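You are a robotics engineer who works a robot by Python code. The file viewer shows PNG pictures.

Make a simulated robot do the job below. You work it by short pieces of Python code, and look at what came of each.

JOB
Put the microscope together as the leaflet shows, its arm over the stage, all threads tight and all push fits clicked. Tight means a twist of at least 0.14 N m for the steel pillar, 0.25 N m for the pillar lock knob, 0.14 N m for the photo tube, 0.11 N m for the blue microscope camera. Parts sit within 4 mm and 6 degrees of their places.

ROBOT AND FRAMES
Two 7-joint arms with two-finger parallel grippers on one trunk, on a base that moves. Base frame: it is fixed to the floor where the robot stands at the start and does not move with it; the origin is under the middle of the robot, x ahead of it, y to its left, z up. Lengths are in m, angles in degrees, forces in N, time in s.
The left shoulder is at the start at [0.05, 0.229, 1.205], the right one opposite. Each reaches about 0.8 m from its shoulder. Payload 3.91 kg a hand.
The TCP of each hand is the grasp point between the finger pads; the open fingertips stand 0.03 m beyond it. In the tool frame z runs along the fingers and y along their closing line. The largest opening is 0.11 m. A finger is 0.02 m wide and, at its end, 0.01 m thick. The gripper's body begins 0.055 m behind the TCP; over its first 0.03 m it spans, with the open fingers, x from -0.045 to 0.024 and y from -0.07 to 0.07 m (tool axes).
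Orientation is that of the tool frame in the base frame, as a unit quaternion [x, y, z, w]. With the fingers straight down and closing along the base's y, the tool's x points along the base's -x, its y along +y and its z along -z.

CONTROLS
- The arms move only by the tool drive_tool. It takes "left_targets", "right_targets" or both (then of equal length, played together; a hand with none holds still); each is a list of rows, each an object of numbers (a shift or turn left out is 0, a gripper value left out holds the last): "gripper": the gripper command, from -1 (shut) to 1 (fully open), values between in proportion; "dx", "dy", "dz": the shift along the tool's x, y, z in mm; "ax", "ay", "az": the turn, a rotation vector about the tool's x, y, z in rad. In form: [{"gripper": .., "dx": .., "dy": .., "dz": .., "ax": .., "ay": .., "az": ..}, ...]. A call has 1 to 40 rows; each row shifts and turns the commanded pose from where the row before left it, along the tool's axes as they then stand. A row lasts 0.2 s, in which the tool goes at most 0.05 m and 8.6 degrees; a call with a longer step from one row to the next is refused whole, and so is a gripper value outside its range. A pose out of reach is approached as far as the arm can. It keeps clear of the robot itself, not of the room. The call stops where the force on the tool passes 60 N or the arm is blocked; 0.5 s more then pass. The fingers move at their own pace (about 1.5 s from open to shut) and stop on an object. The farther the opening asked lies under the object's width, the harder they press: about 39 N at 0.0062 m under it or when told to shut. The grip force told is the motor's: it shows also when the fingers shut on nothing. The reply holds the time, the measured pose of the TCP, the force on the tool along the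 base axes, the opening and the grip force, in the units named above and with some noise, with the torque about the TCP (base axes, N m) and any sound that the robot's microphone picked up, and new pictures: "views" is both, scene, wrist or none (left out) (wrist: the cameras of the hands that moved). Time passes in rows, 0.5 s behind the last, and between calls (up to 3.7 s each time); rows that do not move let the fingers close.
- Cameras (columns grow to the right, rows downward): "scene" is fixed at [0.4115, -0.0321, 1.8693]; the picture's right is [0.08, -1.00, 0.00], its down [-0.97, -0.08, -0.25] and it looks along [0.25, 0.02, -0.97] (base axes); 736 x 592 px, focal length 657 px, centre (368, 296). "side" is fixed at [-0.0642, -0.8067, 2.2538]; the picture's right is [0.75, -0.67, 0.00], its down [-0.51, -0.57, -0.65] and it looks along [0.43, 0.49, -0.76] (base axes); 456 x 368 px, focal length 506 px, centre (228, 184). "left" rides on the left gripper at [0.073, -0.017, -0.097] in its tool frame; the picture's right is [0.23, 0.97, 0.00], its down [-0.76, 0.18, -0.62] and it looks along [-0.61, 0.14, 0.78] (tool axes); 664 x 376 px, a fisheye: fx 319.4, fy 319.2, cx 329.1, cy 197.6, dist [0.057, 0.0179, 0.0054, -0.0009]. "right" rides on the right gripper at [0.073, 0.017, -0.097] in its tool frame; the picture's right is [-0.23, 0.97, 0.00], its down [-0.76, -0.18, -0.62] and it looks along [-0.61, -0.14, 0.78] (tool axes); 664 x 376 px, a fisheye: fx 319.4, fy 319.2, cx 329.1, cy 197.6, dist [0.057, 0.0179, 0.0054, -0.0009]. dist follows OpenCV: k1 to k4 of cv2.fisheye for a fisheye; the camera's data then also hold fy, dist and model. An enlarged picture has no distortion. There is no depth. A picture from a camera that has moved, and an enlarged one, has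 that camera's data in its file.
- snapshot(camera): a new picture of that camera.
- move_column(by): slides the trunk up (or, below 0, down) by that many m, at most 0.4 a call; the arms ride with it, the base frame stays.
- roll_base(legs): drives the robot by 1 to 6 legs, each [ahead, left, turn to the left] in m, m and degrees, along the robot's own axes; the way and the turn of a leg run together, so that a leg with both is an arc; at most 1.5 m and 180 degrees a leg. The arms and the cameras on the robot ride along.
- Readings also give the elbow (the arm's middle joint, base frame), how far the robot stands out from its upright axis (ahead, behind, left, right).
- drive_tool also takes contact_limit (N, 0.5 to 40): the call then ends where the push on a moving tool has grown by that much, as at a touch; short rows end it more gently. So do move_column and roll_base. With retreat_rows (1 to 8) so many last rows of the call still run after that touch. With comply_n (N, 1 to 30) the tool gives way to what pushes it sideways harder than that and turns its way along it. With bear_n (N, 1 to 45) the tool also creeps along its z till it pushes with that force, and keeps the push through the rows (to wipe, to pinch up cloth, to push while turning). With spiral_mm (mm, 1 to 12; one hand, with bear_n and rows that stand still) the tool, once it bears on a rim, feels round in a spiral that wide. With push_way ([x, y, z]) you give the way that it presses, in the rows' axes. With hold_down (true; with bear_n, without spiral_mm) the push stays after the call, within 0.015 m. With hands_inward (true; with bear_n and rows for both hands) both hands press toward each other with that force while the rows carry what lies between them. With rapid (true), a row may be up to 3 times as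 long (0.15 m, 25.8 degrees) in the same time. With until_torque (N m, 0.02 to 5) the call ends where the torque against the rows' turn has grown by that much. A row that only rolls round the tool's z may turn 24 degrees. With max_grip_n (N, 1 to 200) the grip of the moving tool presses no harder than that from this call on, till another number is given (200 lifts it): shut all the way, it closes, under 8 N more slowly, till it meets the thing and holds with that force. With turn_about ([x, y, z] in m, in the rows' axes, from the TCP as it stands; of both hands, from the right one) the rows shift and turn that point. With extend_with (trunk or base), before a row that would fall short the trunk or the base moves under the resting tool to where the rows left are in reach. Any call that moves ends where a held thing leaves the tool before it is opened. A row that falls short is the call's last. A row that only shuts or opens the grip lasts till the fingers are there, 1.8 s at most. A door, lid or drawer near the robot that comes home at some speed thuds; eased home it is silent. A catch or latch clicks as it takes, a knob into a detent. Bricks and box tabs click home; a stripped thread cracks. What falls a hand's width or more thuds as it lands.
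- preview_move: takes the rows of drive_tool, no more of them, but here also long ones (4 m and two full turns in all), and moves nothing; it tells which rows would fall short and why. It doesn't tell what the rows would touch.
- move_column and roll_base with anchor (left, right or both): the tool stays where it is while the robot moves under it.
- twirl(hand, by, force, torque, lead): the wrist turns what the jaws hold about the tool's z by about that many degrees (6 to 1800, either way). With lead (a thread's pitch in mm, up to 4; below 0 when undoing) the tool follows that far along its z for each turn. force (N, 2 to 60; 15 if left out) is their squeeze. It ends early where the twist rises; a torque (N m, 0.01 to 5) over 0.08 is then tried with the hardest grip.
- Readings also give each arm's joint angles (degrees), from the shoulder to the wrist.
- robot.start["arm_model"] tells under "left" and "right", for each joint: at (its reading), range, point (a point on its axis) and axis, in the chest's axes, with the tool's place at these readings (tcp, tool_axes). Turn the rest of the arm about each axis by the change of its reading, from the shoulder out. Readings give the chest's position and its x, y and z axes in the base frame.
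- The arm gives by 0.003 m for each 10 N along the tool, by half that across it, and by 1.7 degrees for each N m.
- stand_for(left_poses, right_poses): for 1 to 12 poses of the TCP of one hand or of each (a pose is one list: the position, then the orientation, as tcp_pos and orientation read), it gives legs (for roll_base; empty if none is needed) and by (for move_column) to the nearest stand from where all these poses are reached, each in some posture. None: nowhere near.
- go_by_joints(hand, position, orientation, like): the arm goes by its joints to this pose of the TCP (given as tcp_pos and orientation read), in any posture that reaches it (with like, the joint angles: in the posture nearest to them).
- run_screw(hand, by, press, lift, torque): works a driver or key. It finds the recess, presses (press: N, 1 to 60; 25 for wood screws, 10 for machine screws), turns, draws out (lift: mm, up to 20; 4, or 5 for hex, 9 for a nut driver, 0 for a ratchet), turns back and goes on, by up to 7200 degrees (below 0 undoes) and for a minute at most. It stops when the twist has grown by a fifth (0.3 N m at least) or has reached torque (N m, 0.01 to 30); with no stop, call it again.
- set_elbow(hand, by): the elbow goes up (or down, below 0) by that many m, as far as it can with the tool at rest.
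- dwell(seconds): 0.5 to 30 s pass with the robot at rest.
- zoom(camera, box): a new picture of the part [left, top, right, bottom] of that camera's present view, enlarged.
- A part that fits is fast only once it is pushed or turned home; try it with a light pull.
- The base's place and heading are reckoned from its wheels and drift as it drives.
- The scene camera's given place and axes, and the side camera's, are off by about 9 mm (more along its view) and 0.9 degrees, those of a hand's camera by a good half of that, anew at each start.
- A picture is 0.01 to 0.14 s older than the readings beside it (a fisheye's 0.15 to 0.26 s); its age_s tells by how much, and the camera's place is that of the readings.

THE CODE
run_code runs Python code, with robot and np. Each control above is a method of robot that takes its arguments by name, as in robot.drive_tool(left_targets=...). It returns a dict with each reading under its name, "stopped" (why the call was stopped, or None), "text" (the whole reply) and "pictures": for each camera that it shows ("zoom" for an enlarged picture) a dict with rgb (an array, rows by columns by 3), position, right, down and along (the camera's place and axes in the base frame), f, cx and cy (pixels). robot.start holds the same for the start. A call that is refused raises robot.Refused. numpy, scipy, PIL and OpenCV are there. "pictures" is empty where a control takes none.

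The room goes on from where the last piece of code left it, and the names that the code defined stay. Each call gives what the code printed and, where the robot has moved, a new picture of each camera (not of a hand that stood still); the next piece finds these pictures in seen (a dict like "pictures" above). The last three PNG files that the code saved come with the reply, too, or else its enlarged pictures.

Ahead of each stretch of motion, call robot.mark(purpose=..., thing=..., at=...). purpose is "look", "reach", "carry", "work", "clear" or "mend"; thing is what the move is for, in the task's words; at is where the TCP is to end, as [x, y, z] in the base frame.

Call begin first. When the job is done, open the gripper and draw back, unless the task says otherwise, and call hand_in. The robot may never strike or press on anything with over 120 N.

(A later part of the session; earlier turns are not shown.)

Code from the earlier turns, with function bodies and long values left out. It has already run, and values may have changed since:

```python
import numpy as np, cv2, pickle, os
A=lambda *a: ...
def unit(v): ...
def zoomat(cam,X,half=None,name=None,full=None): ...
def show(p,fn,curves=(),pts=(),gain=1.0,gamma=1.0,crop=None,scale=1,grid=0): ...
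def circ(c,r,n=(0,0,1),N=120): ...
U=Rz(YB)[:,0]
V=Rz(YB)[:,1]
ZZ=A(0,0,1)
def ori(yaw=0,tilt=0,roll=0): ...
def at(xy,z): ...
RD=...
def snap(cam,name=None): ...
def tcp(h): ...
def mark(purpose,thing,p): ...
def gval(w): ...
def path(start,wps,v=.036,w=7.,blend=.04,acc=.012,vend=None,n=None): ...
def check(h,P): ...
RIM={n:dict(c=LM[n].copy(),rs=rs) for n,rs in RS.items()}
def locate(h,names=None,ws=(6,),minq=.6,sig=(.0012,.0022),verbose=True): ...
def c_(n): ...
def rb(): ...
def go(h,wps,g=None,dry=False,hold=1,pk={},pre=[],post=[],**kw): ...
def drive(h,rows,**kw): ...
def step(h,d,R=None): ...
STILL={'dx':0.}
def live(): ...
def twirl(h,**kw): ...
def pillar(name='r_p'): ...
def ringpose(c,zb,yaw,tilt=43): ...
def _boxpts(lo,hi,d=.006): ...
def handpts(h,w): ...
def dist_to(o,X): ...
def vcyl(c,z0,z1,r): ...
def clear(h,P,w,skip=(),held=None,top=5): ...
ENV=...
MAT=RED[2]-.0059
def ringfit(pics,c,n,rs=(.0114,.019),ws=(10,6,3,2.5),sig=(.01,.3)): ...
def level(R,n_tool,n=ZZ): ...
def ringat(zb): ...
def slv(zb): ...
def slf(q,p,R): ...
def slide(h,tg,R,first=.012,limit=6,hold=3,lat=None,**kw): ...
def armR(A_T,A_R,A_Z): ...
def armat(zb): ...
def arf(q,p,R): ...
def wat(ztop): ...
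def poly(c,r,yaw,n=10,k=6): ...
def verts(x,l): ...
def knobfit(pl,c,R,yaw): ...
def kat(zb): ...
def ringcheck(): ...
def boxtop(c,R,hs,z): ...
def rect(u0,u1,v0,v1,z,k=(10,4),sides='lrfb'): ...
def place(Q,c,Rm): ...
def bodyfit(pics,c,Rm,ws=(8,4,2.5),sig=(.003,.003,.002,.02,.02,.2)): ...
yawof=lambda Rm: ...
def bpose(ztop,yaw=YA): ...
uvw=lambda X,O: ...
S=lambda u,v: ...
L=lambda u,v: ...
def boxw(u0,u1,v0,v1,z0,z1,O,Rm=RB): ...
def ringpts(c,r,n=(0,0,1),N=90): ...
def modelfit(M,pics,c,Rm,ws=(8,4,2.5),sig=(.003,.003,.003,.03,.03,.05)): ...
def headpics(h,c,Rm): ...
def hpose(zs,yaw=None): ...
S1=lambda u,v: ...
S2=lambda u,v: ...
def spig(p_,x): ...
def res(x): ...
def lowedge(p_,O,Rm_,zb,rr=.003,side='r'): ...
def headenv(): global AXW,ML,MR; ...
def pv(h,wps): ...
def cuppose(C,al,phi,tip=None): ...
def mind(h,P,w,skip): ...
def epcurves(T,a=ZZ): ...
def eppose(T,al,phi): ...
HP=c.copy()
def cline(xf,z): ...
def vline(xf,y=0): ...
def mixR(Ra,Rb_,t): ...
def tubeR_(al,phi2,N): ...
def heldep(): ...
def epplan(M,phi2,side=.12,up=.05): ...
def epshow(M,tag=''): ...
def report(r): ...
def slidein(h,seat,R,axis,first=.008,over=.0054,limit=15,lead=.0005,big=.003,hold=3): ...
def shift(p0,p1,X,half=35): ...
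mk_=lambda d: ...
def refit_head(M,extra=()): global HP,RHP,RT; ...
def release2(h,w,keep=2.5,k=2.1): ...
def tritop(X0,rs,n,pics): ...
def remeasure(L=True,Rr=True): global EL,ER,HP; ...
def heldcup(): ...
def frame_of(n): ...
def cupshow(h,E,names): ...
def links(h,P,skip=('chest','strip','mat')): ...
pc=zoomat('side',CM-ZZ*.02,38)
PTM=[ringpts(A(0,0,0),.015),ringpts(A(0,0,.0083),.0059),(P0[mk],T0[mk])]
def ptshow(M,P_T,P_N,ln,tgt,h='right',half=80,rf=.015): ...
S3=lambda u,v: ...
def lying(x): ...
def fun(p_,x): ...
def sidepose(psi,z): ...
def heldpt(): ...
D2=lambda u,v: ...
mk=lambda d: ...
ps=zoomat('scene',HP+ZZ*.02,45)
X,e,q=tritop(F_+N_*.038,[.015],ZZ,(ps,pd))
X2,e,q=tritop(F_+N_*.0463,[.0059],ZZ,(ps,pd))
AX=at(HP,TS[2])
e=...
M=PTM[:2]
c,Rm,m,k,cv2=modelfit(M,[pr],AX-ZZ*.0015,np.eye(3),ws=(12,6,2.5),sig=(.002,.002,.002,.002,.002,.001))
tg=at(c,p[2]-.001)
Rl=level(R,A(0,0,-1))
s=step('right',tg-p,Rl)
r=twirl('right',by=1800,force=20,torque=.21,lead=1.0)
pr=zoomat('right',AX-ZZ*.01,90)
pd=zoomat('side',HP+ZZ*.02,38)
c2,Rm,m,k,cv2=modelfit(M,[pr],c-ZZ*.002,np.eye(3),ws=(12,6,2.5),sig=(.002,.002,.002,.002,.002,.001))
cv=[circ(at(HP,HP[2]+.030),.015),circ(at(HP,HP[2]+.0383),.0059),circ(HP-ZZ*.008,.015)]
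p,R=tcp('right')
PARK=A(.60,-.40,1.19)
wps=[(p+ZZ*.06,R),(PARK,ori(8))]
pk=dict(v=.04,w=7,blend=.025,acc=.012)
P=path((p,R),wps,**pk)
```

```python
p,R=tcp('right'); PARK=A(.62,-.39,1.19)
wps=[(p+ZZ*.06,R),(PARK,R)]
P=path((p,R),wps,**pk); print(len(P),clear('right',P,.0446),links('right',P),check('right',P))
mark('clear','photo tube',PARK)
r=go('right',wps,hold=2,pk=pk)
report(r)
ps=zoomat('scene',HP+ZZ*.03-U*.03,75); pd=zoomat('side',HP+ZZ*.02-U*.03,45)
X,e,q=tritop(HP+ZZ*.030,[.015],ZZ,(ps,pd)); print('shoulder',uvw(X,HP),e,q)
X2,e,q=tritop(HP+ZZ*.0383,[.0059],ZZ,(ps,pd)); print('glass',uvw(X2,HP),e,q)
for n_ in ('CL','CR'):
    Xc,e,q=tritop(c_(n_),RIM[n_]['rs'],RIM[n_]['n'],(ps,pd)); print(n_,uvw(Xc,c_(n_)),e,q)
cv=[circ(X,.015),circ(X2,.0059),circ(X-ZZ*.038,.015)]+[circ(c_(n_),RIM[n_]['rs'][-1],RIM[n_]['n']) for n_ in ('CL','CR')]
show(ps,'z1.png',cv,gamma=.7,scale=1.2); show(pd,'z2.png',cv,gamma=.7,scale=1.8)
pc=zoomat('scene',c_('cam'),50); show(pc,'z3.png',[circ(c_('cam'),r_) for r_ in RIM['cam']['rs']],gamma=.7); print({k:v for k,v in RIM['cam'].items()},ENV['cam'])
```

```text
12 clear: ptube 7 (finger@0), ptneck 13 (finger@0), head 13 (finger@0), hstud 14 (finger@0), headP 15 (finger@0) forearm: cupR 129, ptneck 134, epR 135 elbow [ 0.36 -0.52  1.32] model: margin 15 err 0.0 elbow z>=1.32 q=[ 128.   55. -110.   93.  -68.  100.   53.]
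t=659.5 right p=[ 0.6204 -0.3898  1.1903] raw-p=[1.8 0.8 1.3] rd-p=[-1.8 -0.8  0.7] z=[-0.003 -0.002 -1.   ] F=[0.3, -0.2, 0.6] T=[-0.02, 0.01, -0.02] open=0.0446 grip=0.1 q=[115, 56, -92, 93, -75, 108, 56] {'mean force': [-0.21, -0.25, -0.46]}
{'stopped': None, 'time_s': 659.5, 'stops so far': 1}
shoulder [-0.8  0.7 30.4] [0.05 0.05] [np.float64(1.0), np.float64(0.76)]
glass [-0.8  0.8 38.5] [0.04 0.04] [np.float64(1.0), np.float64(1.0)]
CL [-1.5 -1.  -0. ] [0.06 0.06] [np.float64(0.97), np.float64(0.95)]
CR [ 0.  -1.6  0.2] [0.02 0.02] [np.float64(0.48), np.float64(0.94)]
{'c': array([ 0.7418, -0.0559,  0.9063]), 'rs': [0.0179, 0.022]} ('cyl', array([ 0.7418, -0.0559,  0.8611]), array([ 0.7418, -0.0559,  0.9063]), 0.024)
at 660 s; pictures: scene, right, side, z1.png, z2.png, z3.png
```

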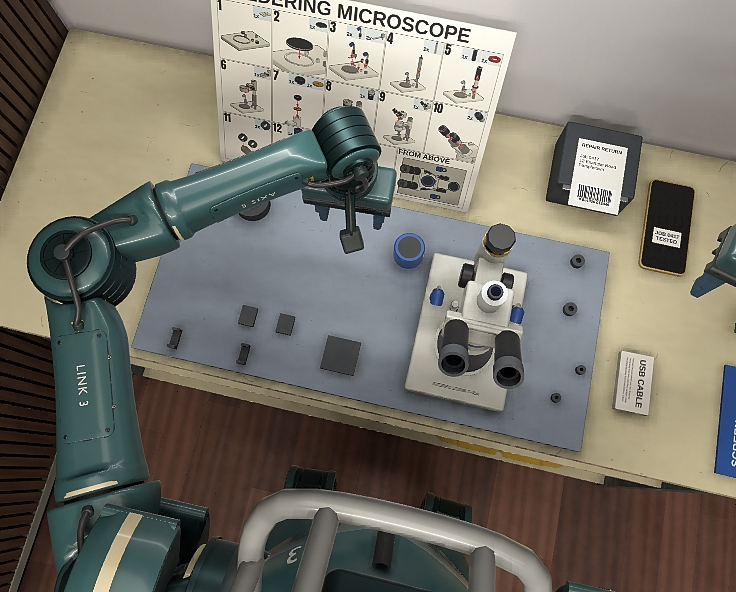

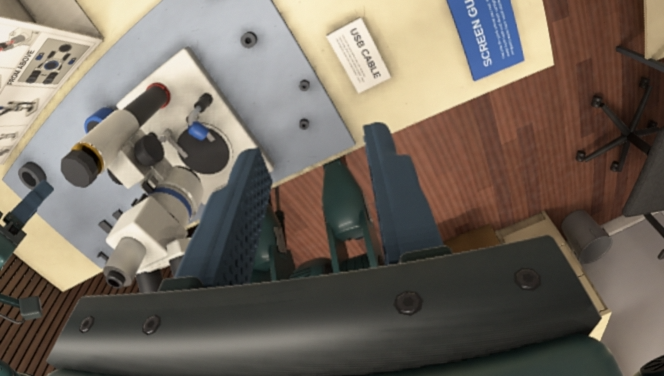

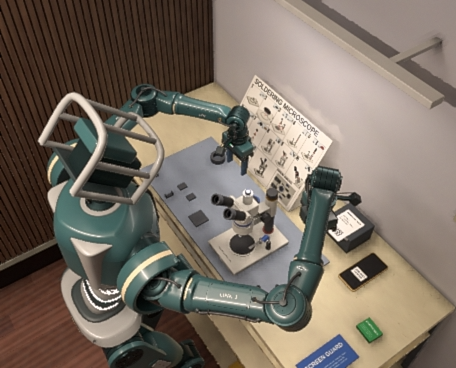

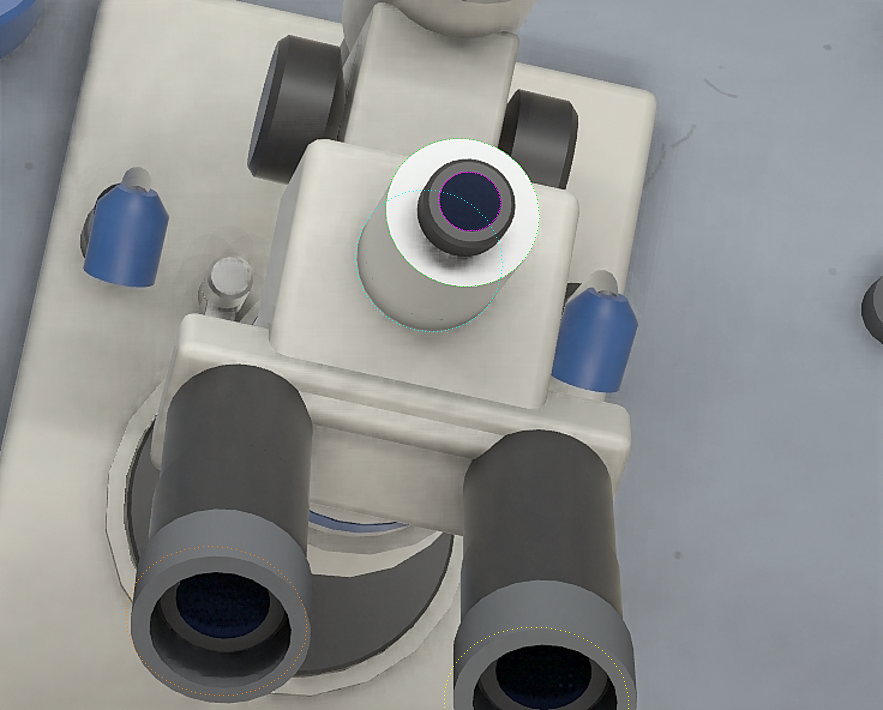

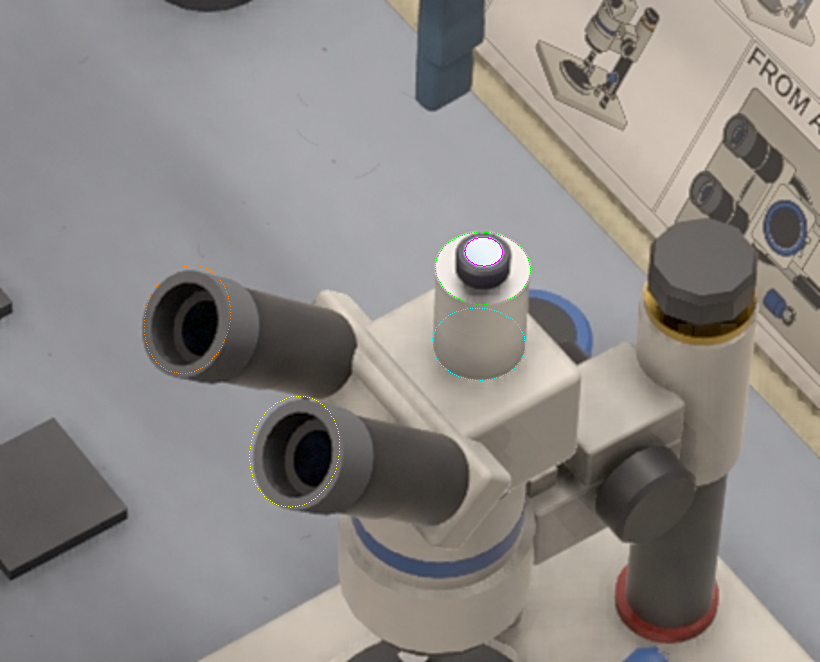

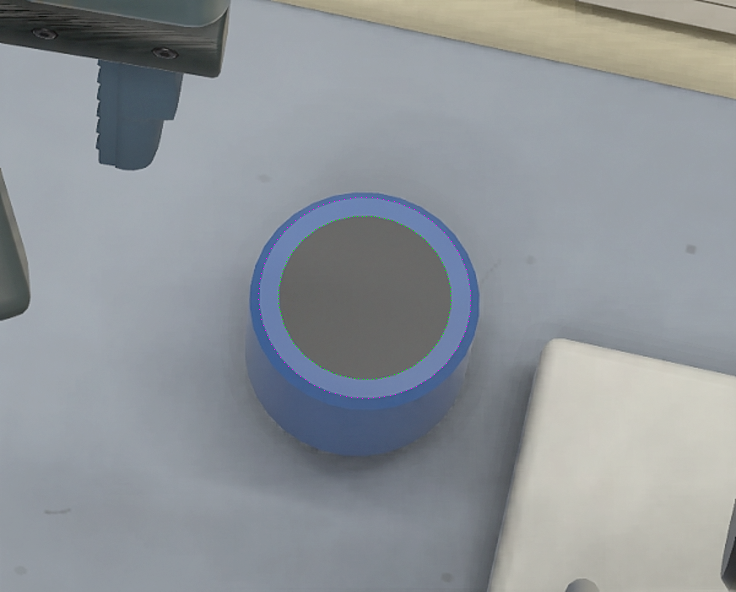

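```python
NK=X2.copy()   # top of the tube's neck
RIM['neck']=dict(c=X2.copy(),rs=[.0059]); RIM['shoulder']=dict(c=X.copy(),rs=[.015])
for n_ in ('CL','CR'):
    Xc,e,q=tritop(c_(n_),RIM[n_]['rs'],RIM[n_]['n'],(ps,pd)); RIM[n_]['c']=Xc
ENV['ptube']=('cyl',X-ZZ*.038,X,.015); ENV['ptneck']=('cyl',X,X2,.009)
CT=c_('cam').copy()
for yw in (-30,-15,0,10,20,30,40):
    for dz in (.010,.004):
        g=CT+ZZ*dz
        P=[(g+ZZ*z,ori(yw)) for z in (0,.02,.05,.1)]
        print(yw,dz,clear('left',P,.060,skip=('cam',)))
print(RD["left_joint angles"],[ (k,v) for k,v in RD.items() if 'allow' in k])
pl=snap('left'); show(pl,'z1.png',[circ(CT,.022)],gamma=.7,scale=1.5)
pz=zoomat('left',CT-ZZ*.02,55); show(pz,'z2.png',[circ(CT,.022),circ(CT-ZZ*.03,.024),circ(at(CT,MAT),.015)],gamma=.7,scale=1.2)
```

```text
-30 0.01 clear: base 5 (finger@0), armK 11 (body@0), sockLLhead 17 (body@0), sockLLstem 20 (body@0), armT 21 (body@0)
-30 0.004 clear: base -1 (finger@0), armK 11 (body@2), sockLLhead 14 (body@0), sockLLstem 14 (body@0), mat 19 (finger@0)
-15 0.01 clear: base 5 (finger@0), armK 8 (body@0), armT 24 (body@0), sockLLstem 25 (body@0), mat 25 (finger@0)
-15 0.004 clear: base -1 (finger@0), armK 8 (body@2), mat 19 (finger@0), sockLLstem 20 (body@0), armT 24 (body@0)
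0 0.01 clear: base 5 (finger@0), armK 14 (body@0), armT 23 (body@0.5), washer 24 (body@1.5), sleeve 24 (body@0)
0 0.004 clear: base -1 (finger@0), armK 14 (body@2), mat 19 (finger@0), armT 23 (body@0.5), sleeve 24 (body@0.5)
10 0.01 clear: base 5 (finger@0), armK 19 (camera@0), armT 21 (body@0), sleeve 22 (body@0), washer 22 (body@1.5)
10 0.004 clear: base -1 (finger@0), armK 19 (camera@1), mat 19 (finger@0), armT 21 (body@0), sleeve 22 (body@0)
20 0.01 clear: armK 3 (camera@0), base 5 (finger@0), head 17 (camera@0.5), armB 24 (camera@0.5), armT 24 (body@0.5)
20 0.004 clear: base -1 (finger@0), armK 3 (camera@1), head 17 (camera@1.5), mat 19 (finger@0), armB 24 (camera@0.5)
30 0.01 clear: armK -11 (camera@0), base 7 (finger@0), armB 11 (camera@0), head 21 (camera@0.5), mat 25 (finger@0)
30 0.004 clear: armK -11 (camera@0), base 5 (finger@0), armB 11 (camera@0), mat 19 (finger@0), head 21 (camera@1)
40 0.01 clear: armK -16 (camera@0), armB 1 (camera@0), base 12 (finger@0), armT 16 (camera@0), washer 17 (camera@2)
40 0.004 clear: armK -16 (camera@1), armB 1 (camera@0), base 10 (finger@0), armT 16 (camera@0), washer 17 (camera@2)
[93.0, 27.4, -91.7, 81.9, -87.5, 90.3, -123.4] [("right joints allow a turn about the tool's z of", [290.0, -50.0])]
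at 660 s; pictures: z1.png, z2.png
```

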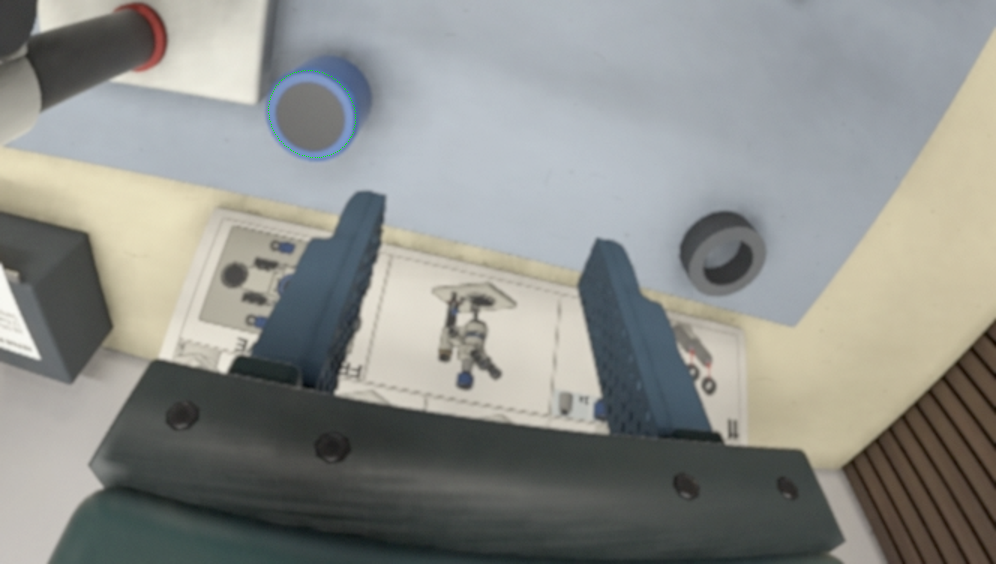

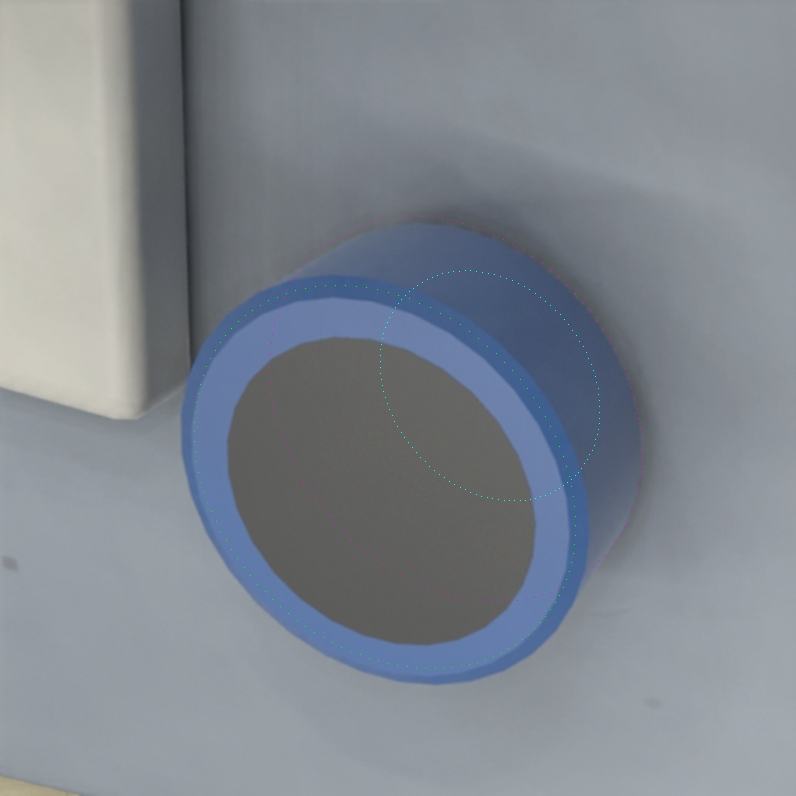

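```python
_=locate('left',['cam','knobCL'],ws=(10,5))
p,R=tcp('left'); Rg=ori(7); g=CT+ZZ*.009
wps=[(g+ZZ*.062,Rg),(g,Rg)]
pk=dict(v=.026,w=6,blend=.022,acc=.007)
P=path((p,R),wps,**pk); print(len(P),clear('left',P,.063),links('left',P),check('left',P))
mark('reach','blue microscope camera',g)
r=go('left',wps,hold=4,pk=pk)
report(r)
p,R=tcp('left')
CM=[ringpts(A(0,0,0),.0179),ringpts(A(0,0,0),.022)]
pz=zoomat('left',CT-ZZ*.01,110)
c,Rm,m,k,cv=modelfit(CM,[pz],CT,np.eye(3),ws=(16,8,3),sig=(.002,.002,.002,.002,.002,.001)); print(uvw(c,CT),'in tool',R.T@(c-p),R.T@Rm[:,2],m,k)
show(pz,'z1.png',[cv,circ(c-ZZ*.031,.024)],gamma=.7,scale=1.2); show(snap('left'),'z2.png',gamma=.7,scale=1.5)
```

```text
located left by ['cam'] res mm [0.01] tcp [0.7437 0.0307 1.0298] shift [-0.2  0.6 -0.3] rot [0.03 0.01 0.01]
11 clear: base 4 (finger@10), cam 8 (finger@8), armT 21 (body@7), armK 22 (body@7.5), sleeve 22 (body@9) forearm: knobP 53, washer 61, armT 62 elbow [0.59 0.2  1.17] model: margin 30 err 0.0 elbow z>=1.16 q=[  83.   11.  -98.   67.  -93.   79. -117.]
t=662.4 left p=[ 0.7417 -0.0556  0.9152] raw-p=[-0.1  1.  -0.1] rd-p=[-0.2  0.8 -1.4] z=[-0.003  0.    -1.   ] F=[-0.2, -0.4, 0.2] T=[-0.02, 0.0, 0.0] open=0.0641 grip=0.0 q=[82, 11, -96, 67, -94, 80, -118] {'mean force': [0.04, -0.41, 0.2]}
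{'stopped': None, 'time_s': 662.4, 'stops so far': 1}
[-0.2  0.6 -0.4] in tool [0.0001 0.0003 0.0094] [ 0.0037  0.0002 -1.    ] 0.22 174
at 662 s; pictures: scene, left, side, z1.png, z2.png
```

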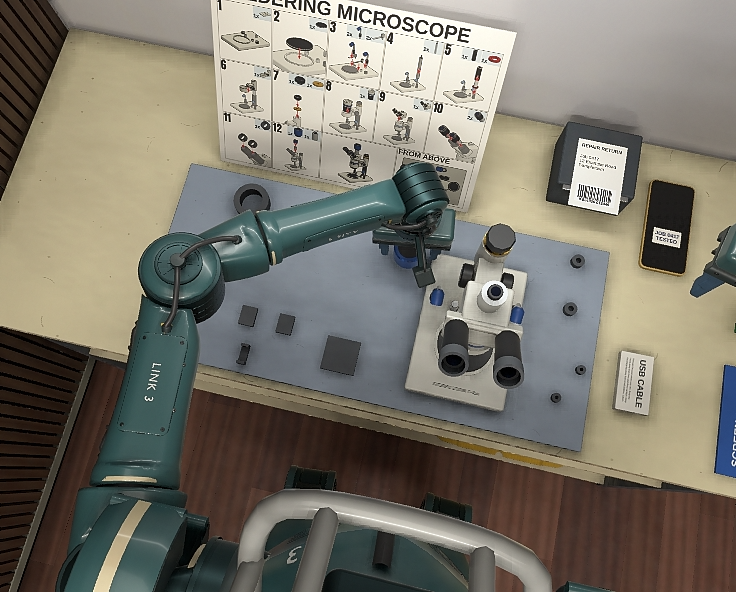

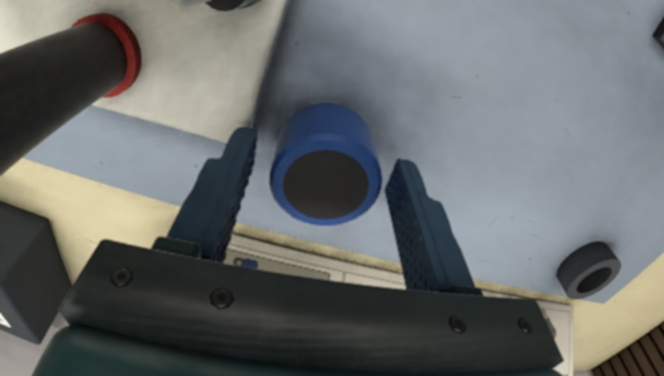

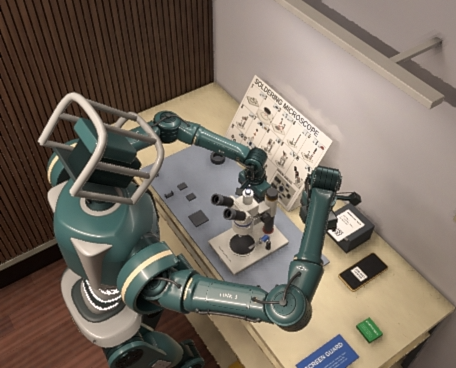

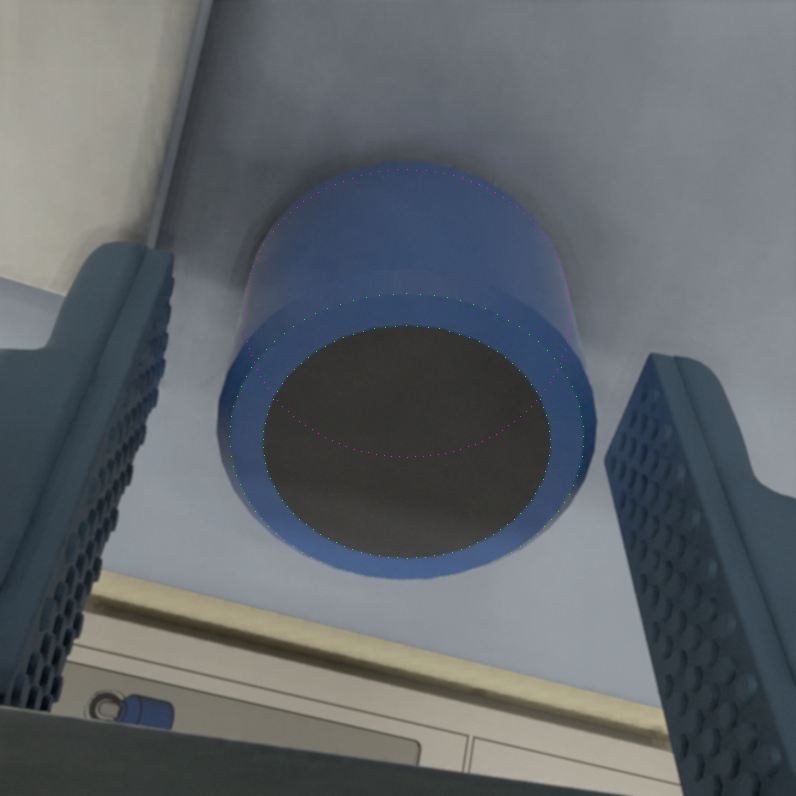

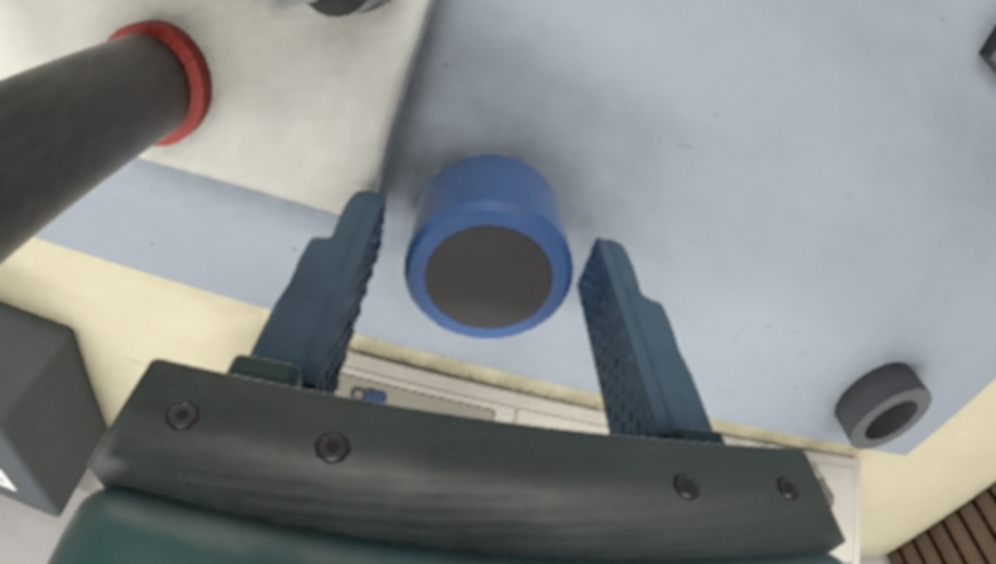

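```python
p,R=tcp('left'); ENV_cam=ENV.pop('cam'); RIMcam=RIM.pop('cam')
mark('carry','blue microscope camera',p+ZZ*.04)
r=go('left',[(p+ZZ*.04+V*.004,R)],hold=3,pk=dict(v=.012,acc=.004),pre=[dict(gripper=gval(.039)),STILL,STILL])
report(r)
p,R=tcp('left')
pz=zoomat('left',p+R@A(0,0,.02),110)
c,Rm,m,k,cv=modelfit(CM,[pz],p+R@A(0,0,.0094),np.eye(3),ws=(16,8,3),sig=(.002,.002,.002,.01,.01,.001)); print('in tool',R.T@(c-p),R.T@Rm[:,2],m,k)
show(pz,'z1.png',[cv,circ(c-ZZ*.032,.024)],gamma=.7,scale=1.2)
pz2=zoomat('right',c-ZZ*.025,40); show(pz2,'z2.png',[circ(c,.022),circ(c-ZZ*.032,.024),circ(c-ZZ*.046,.015)],gamma=.7,scale=1.2)
ps=zoomat('scene',at(CT,MAT),50); show(ps,'z3.png',gamma=.7)
```

```text
t=665.6 left p=[ 0.742  -0.0516  0.9551] raw-p=[-1.   0.2 -0.4] rd-p=[ 0.7  1.1 -0. ] z=[-0.004  0.001 -1.   ] F=[-0.4, -0.5, -0.3] T=[-0.06, 0.03, 0.0] open=0.0464 grip=38.6 q=[86, 13, -94, 70, -92, 84, -117] {'mean force': [0.04, -0.18, -0.77]}
{'stopped': None, 'time_s': 665.6, 'stops so far': 1}
in tool [ 0.     -0.0001  0.0094] [ 0.0035 -0.0002 -1.    ] 0.16 178
at 666 s; pictures: scene, left, side, z1.png, z2.png, z3.png
```

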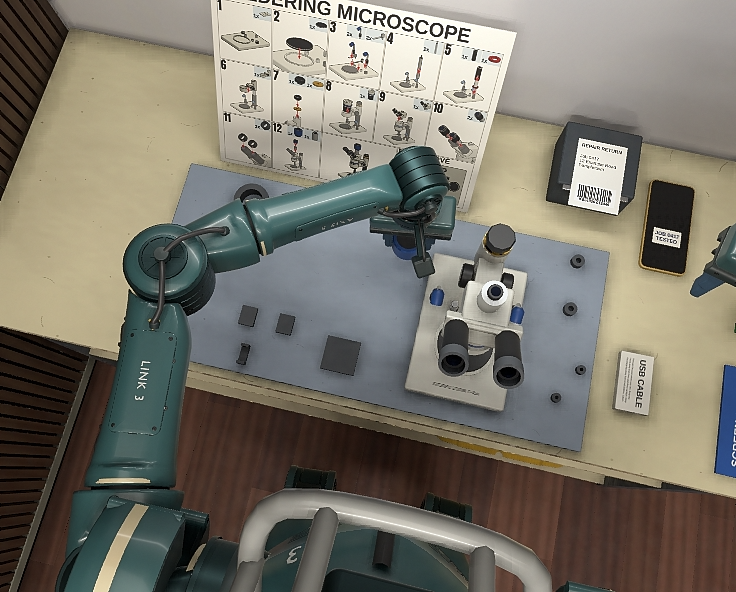

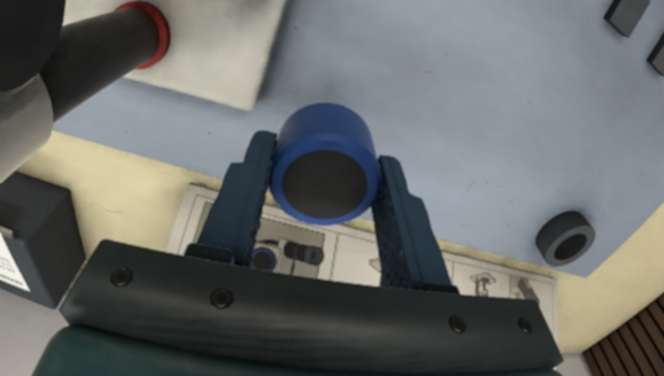

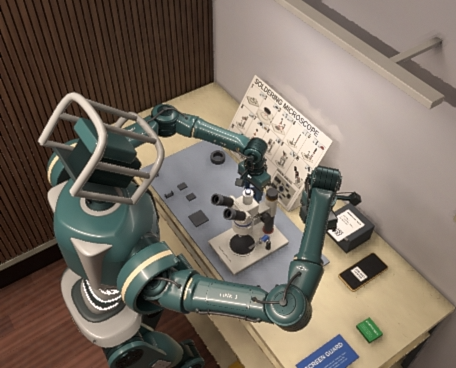

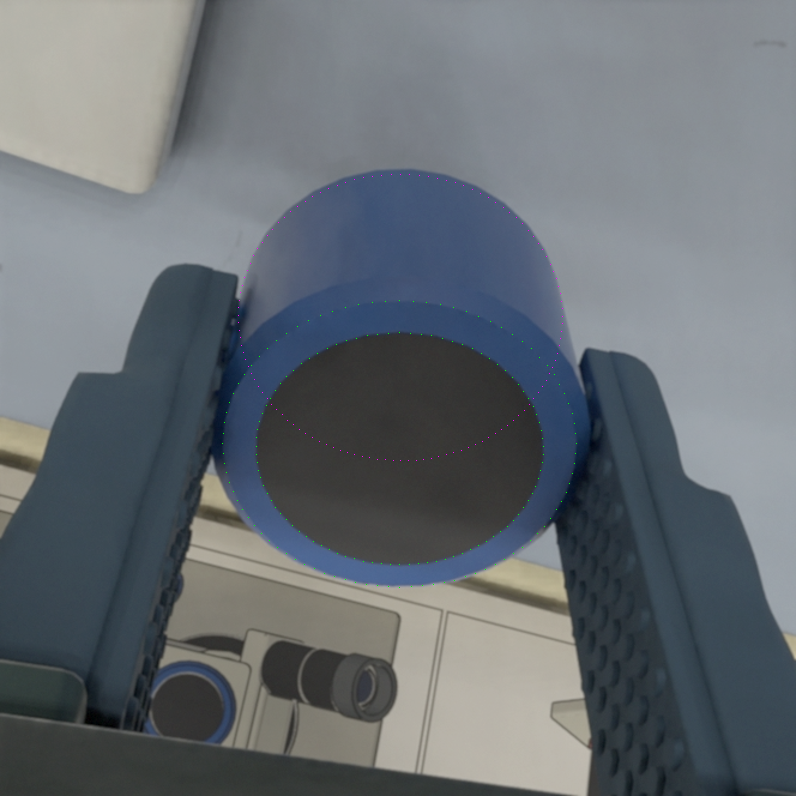

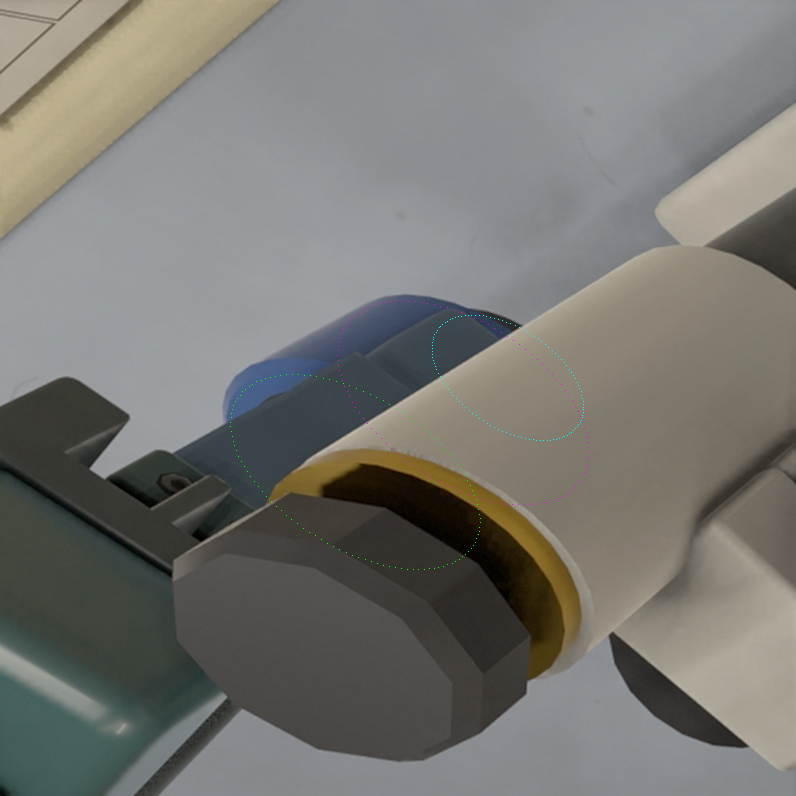

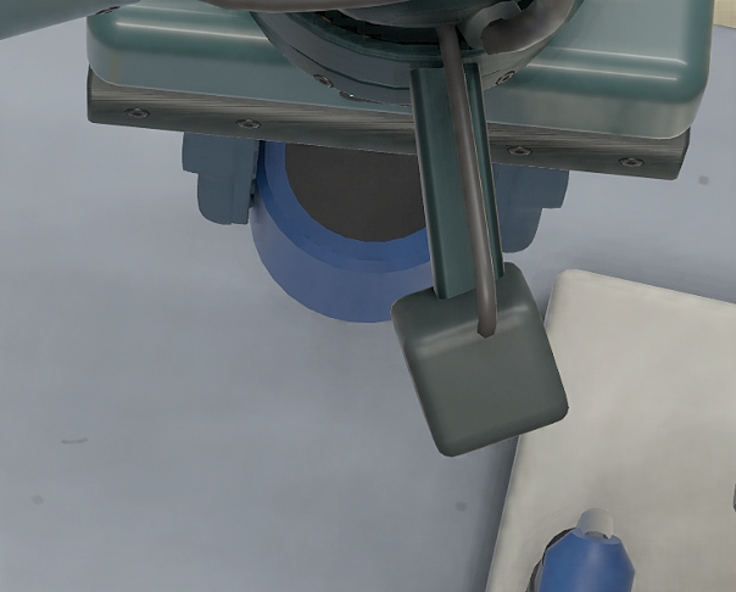

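```python
C_T=R.T@(c-p); C_N=unit(R.T@Rm[:,2]); CLN=.046; C_F=C_T-C_N*CLN
heldcam=np.concatenate([circ(C_T-C_N*d,r_,C_N,24) for d,r_ in((0,.024),(.016,.024),(.033,.024),(.046,.016))])
p0,R0=tcp('left')
for yw in (7,-15,30):
    Rc=level(ori(yw),C_N); g=NK+ZZ*.007-Rc@C_F
    wps=[(A(p0[0]-.02,p0[1]+.002,1.19),mixR(R0,Rc,.6)),(g+ZZ*.022,Rc),(g,Rc)]
    pk=dict(v=.03,w=6,blend=.05,acc=.007)
    P=path((p0,R0),wps,**pk); print(yw,len(P),clear('left',P,.047,held=heldcam),links('left',P),check('left',P))
print(clear('left',[(g-ZZ*.015,ori(y)) for y in range(0,360,10)],.064))
for p_,R_ in P: print(p_.round(3))
show(pz,'z1.png',[],gamma=.7,scale=.3)
```

```text
7 19 clear: ptneck 10 (held@18), ptube 15 (held@18), armK 22 (body@1.5), armT 25 (body@3), washer 26 (body@3.5) forearm: knobP 75, washer 88, armT 90 elbow [0.54 0.14 1.37] model: margin 22 err 0.0 elbow z>=1.19 q=[ 124.   -1. -100.   73.  -55.   91. -103.]
-15 19 clear: ptneck 10 (held@18), ptube 15 (held@18), armK 21 (body@2), armT 25 (body@1), washer 26 (body@1.5) forearm: knobP 75, washer 88, armT 90 elbow [0.54 0.14 1.37] model: margin 21 err 0.0 elbow z>=1.19 q=[ 122.   -1.  -98.   73.  -57.   92. -124.]
30 19 clear: ptneck 10 (held@18), ptube 15 (held@18), armK 22 (body@1.5), armT 24 (body@3.5), knobP 25 (body@4) forearm: knobP 75, washer 88, armT 90 elbow [0.54 0.14 1.38] model: margin 22 err 0.0 elbow z>=1.19 q=[ 124.   -1. -101.   73.  -54.   90.  -80.]
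clear: ptneck 29 (finger@0.5), ptube 31 (finger@1), cupL 36 (finger@5.5), cupR 37 (finger@12.5), epL 37 (finger@8)
[ 0.742 -0.052  0.955]
[ 0.742 -0.052  0.959]
[ 0.741 -0.052  0.969]
[ 0.739 -0.051  0.986]
[ 0.737 -0.051  1.01 ]
[ 0.735 -0.051  1.039]
[ 0.732 -0.051  1.069]
[ 0.73  -0.05   1.098]
[ 0.727 -0.05   1.128]
[ 0.724 -0.051  1.156]
[ 0.715 -0.057  1.178]
[ 0.701 -0.07   1.193]
[ 0.682 -0.088  1.202]
[ 0.661 -0.108  1.208]
[ 0.637 -0.131  1.214]
[ 0.623 -0.145  1.212]
[ 0.618 -0.149  1.207]
[ 0.617 -0.15   1.201]
[ 0.617 -0.15   1.199]
at 666 s; pictures: z1.png
```

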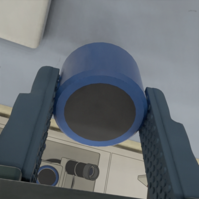

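```python
Rc=level(ori(7),C_N); g=NK+ZZ*.007-Rc@C_F
wps=[(A(p0[0]-.02,p0[1]+.002,1.19),mixR(R0,Rc,.6)),(g+ZZ*.022,Rc),(g,Rc)]
mark('carry','blue microscope camera',g)
r=go('left',wps,hold=4,pk=pk)
report(r)
p,R=tcp('left')
pz=zoomat('left',p+R@A(0,0,.04),130)
c,Rm,m,k,cv=modelfit(CM,[pz],p+R@C_T,level(np.eye(3),A(0,0,1),R@C_N),ws=(16,8,3),sig=(.002,.002,.002,.01,.01,.001)); a=Rm[:,2]; print('in tool',R.T@(c-p),R.T@a,m,k,'foot',uvw(c-a*CLN,NK),a)
SH=c_('shoulder')
cvs=[cv,circ(c-a*.033,.024,a),circ(c-a*CLN,.015,a),circ(SH,.015),circ(NK,.0059),circ(SH-ZZ*.038,.015)]
show(pz,'z1.png',cvs,gamma=.7,scale=1.3)
pr=zoomat('right',NK+ZZ*.01,60); show(pr,'z2.png',cvs,gamma=.7,scale=1.3)
pd=zoomat('side',NK+ZZ*.01,38); show(pd,'z3.png',cvs,gamma=.7,crop=(128,84,328,284),scale=4.5)
```

```text
t=670.1 left p=[ 0.6168 -0.1503  1.1988] raw-p=[-0.3  0.6  0.9] rd-p=[0.4 1.1 1.1] z=[-0.003  0.001 -1.   ] F=[-0.7, 0.8, -1.3] T=[0.01, 0.0, 0.0] open=0.0464 grip=38.3 q=[112, 0, -84, 73, -70, 102, -97] {'mean force': [0.4, -0.17, -1.3]}
{'stopped': None, 'time_s': 670.1, 'stops so far': 1}
in tool [ 0.0001 -0.0001  0.0093] [ 0.0043 -0.001  -1.    ] 0.15 182 foot [-0.1  0.2  7.3] [-0.0017 -0.0015  1.    ]
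at 670 s; pictures: scene, left, side, z1.png, z2.png, z3.png
```

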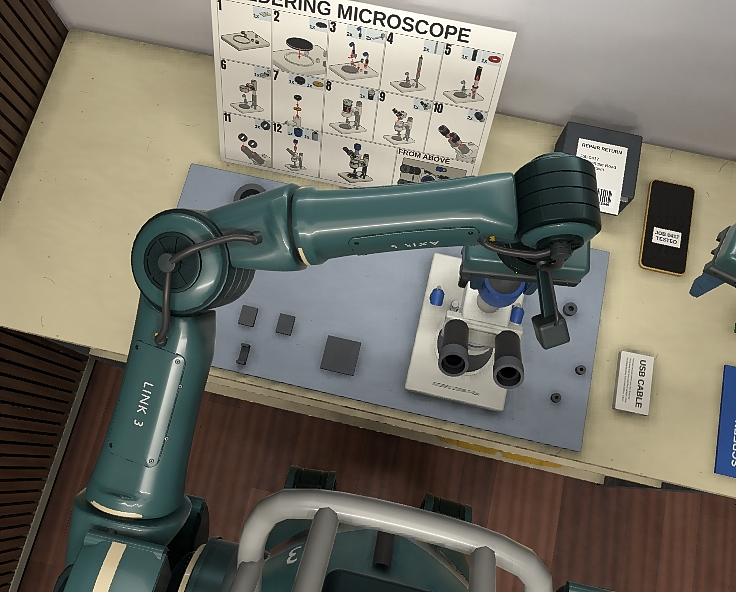

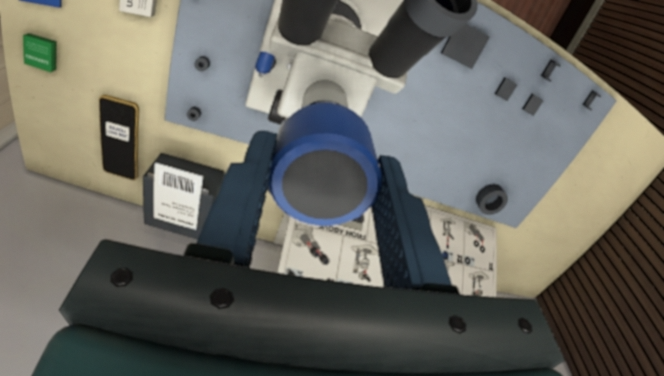

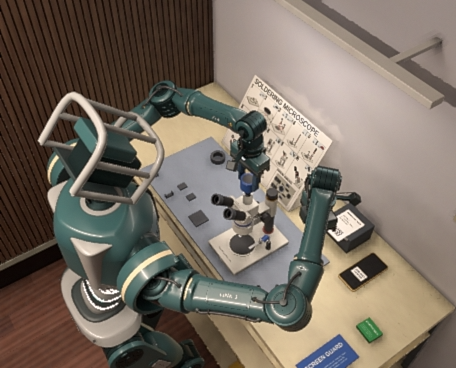

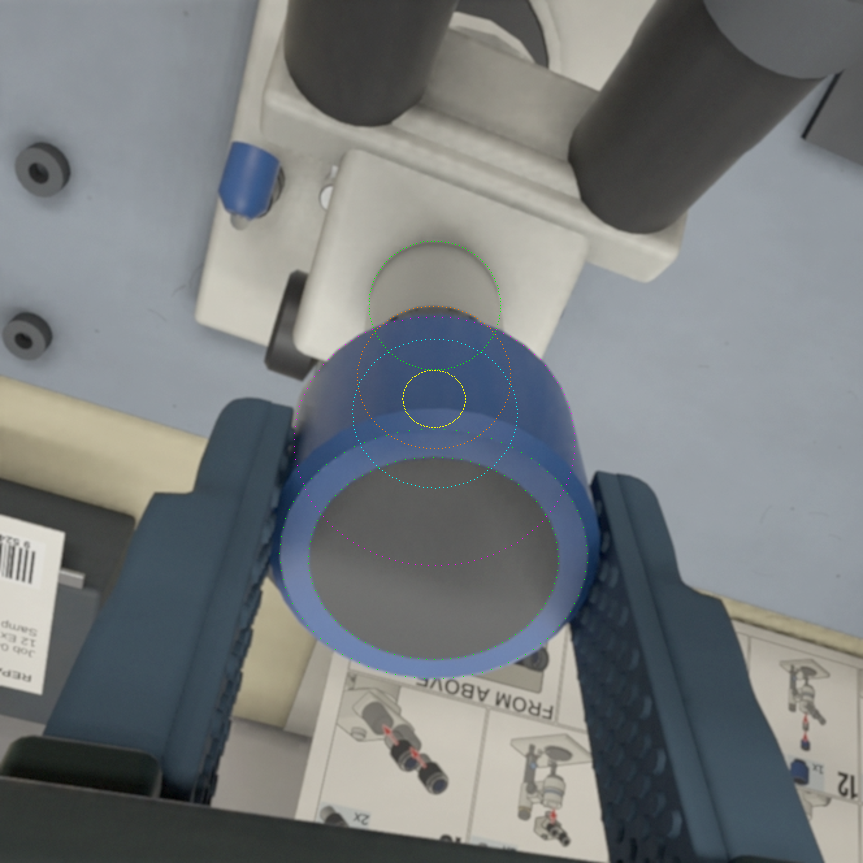

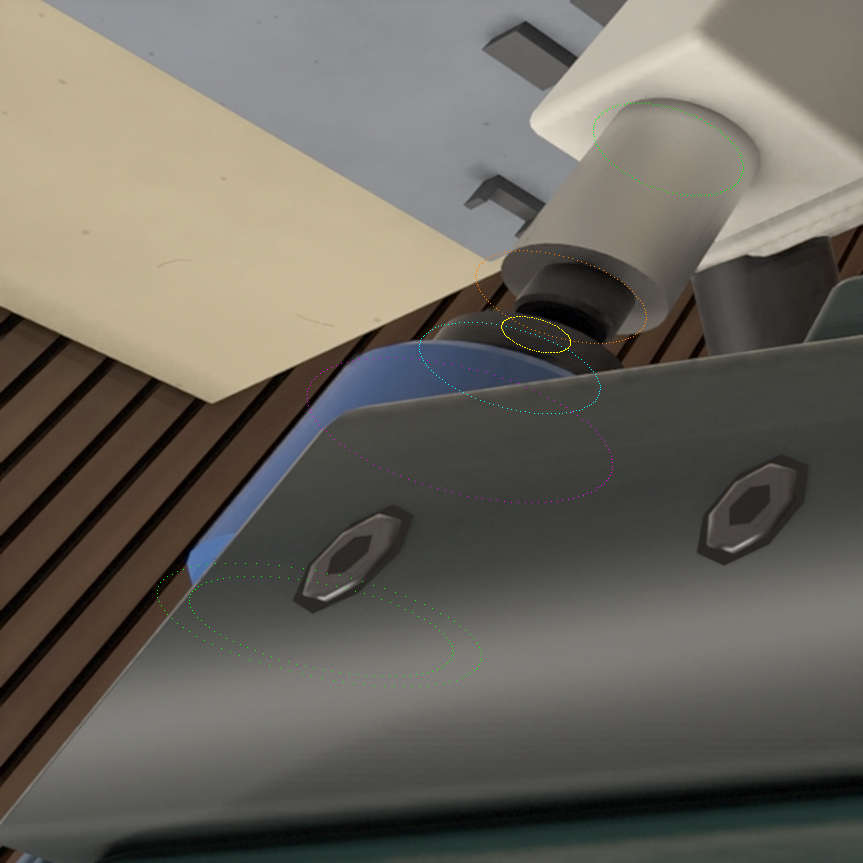

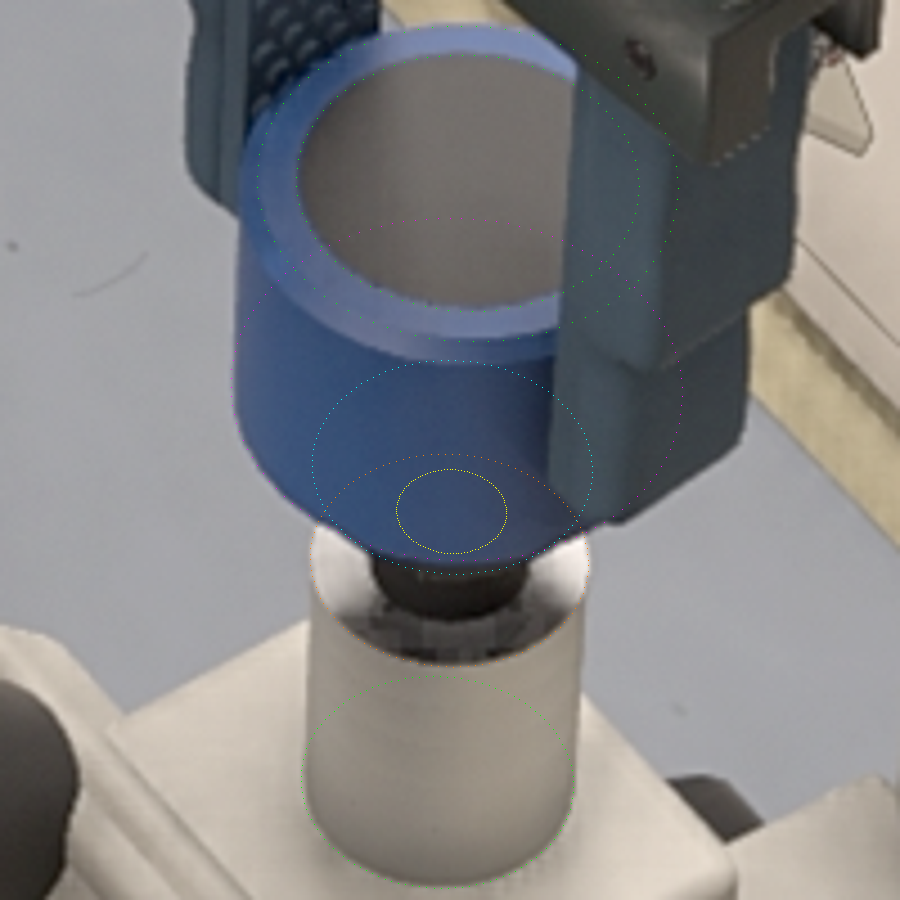

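```python
p,R=tcp('left'); C_T=R.T@(c-p); C_F=C_T-C_N*CLN
Rl=level(R,C_N); tg=at(NK,NK[2]-.009)-Rl@C_F; print((tg-p)*1000)
mark('carry','blue microscope camera',tg)
dn=Rl.T@(-ZZ); mk=lambda d:dict(dx=dn[0]*d,dy=dn[1]*d,dz=dn[2]*d)
p1=at(tg,p[2]-.002); D=(p1[2]-tg[2])*1000; n=int(np.ceil(D/1.5))
r=drive('left',[step('left',p1-p,Rl)]+[mk(D/n)]*n+[STILL]*3,contact_limit=4)
report(r)
p,R=tcp('left')
pz=zoomat('left',p+R@A(0,0,.04),130)
c,Rm,m,k,cv=modelfit(CM,[pz],p+R@C_T,level(np.eye(3),A(0,0,1),R@C_N),ws=(16,8,3),sig=(.002,.002,.002,.01,.01,.001)); a=Rm[:,2]; print('in tool',R.T@(c-p),R.T@a,m,k,'foot',uvw(c-a*CLN,NK),a)
cvs=[cv,circ(c-a*.033,.024,a),circ(c-a*CLN,.015,a),circ(SH,.015),circ(SH-ZZ*.038,.015)]
show(pz,'z1.png',cvs,gamma=.7,scale=1.3)
pr=zoomat('right',NK+ZZ*.0,60); show(pr,'z2.png',[],gamma=.7,scale=1.3)
pd=zoomat('side',NK+ZZ*.01,38); show(pd,'z3.png',cvs,gamma=.7,crop=(128,84,328,284),scale=4.5)
```

```text
[  0.145   -0.1074 -16.3403]
   STOP: stopped in row 12 (left hand): the force on the tool changed by as much as was asked; the commanded pose now lies on the row's line, as far along as the tool got {}
t=673.0 left p=[ 0.6145 -0.1495  1.1852] raw-p=[0. 0. 0.] rd-p=[ 1.9 -1.3  0.5] z=[-0.001 -0.002 -1.   ] F=[0.0, 0.8, 0.5] T=[-0.06, -0.05, 0.01] open=0.0464 grip=38.5 q=[111, 0, -84, 75, -71, 100, -96] 
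{'stopped': "stopped in row 12 (left hand): the force on the tool changed by as much as was asked; the commanded pose now lies on the row's line, as far along as the tool got", 'time_s': 673.0, 'stops so far': 1}
in tool [ 0.0001 -0.0001  0.0093] [ 0.005  -0.0008 -1.    ] 0.14 183 foot [-2.3  0.5 -6.3] [-0.0036  0.001   1.    ]
at 673 s; pictures: scene, left, side, z1.png, z2.png, z3.png
```

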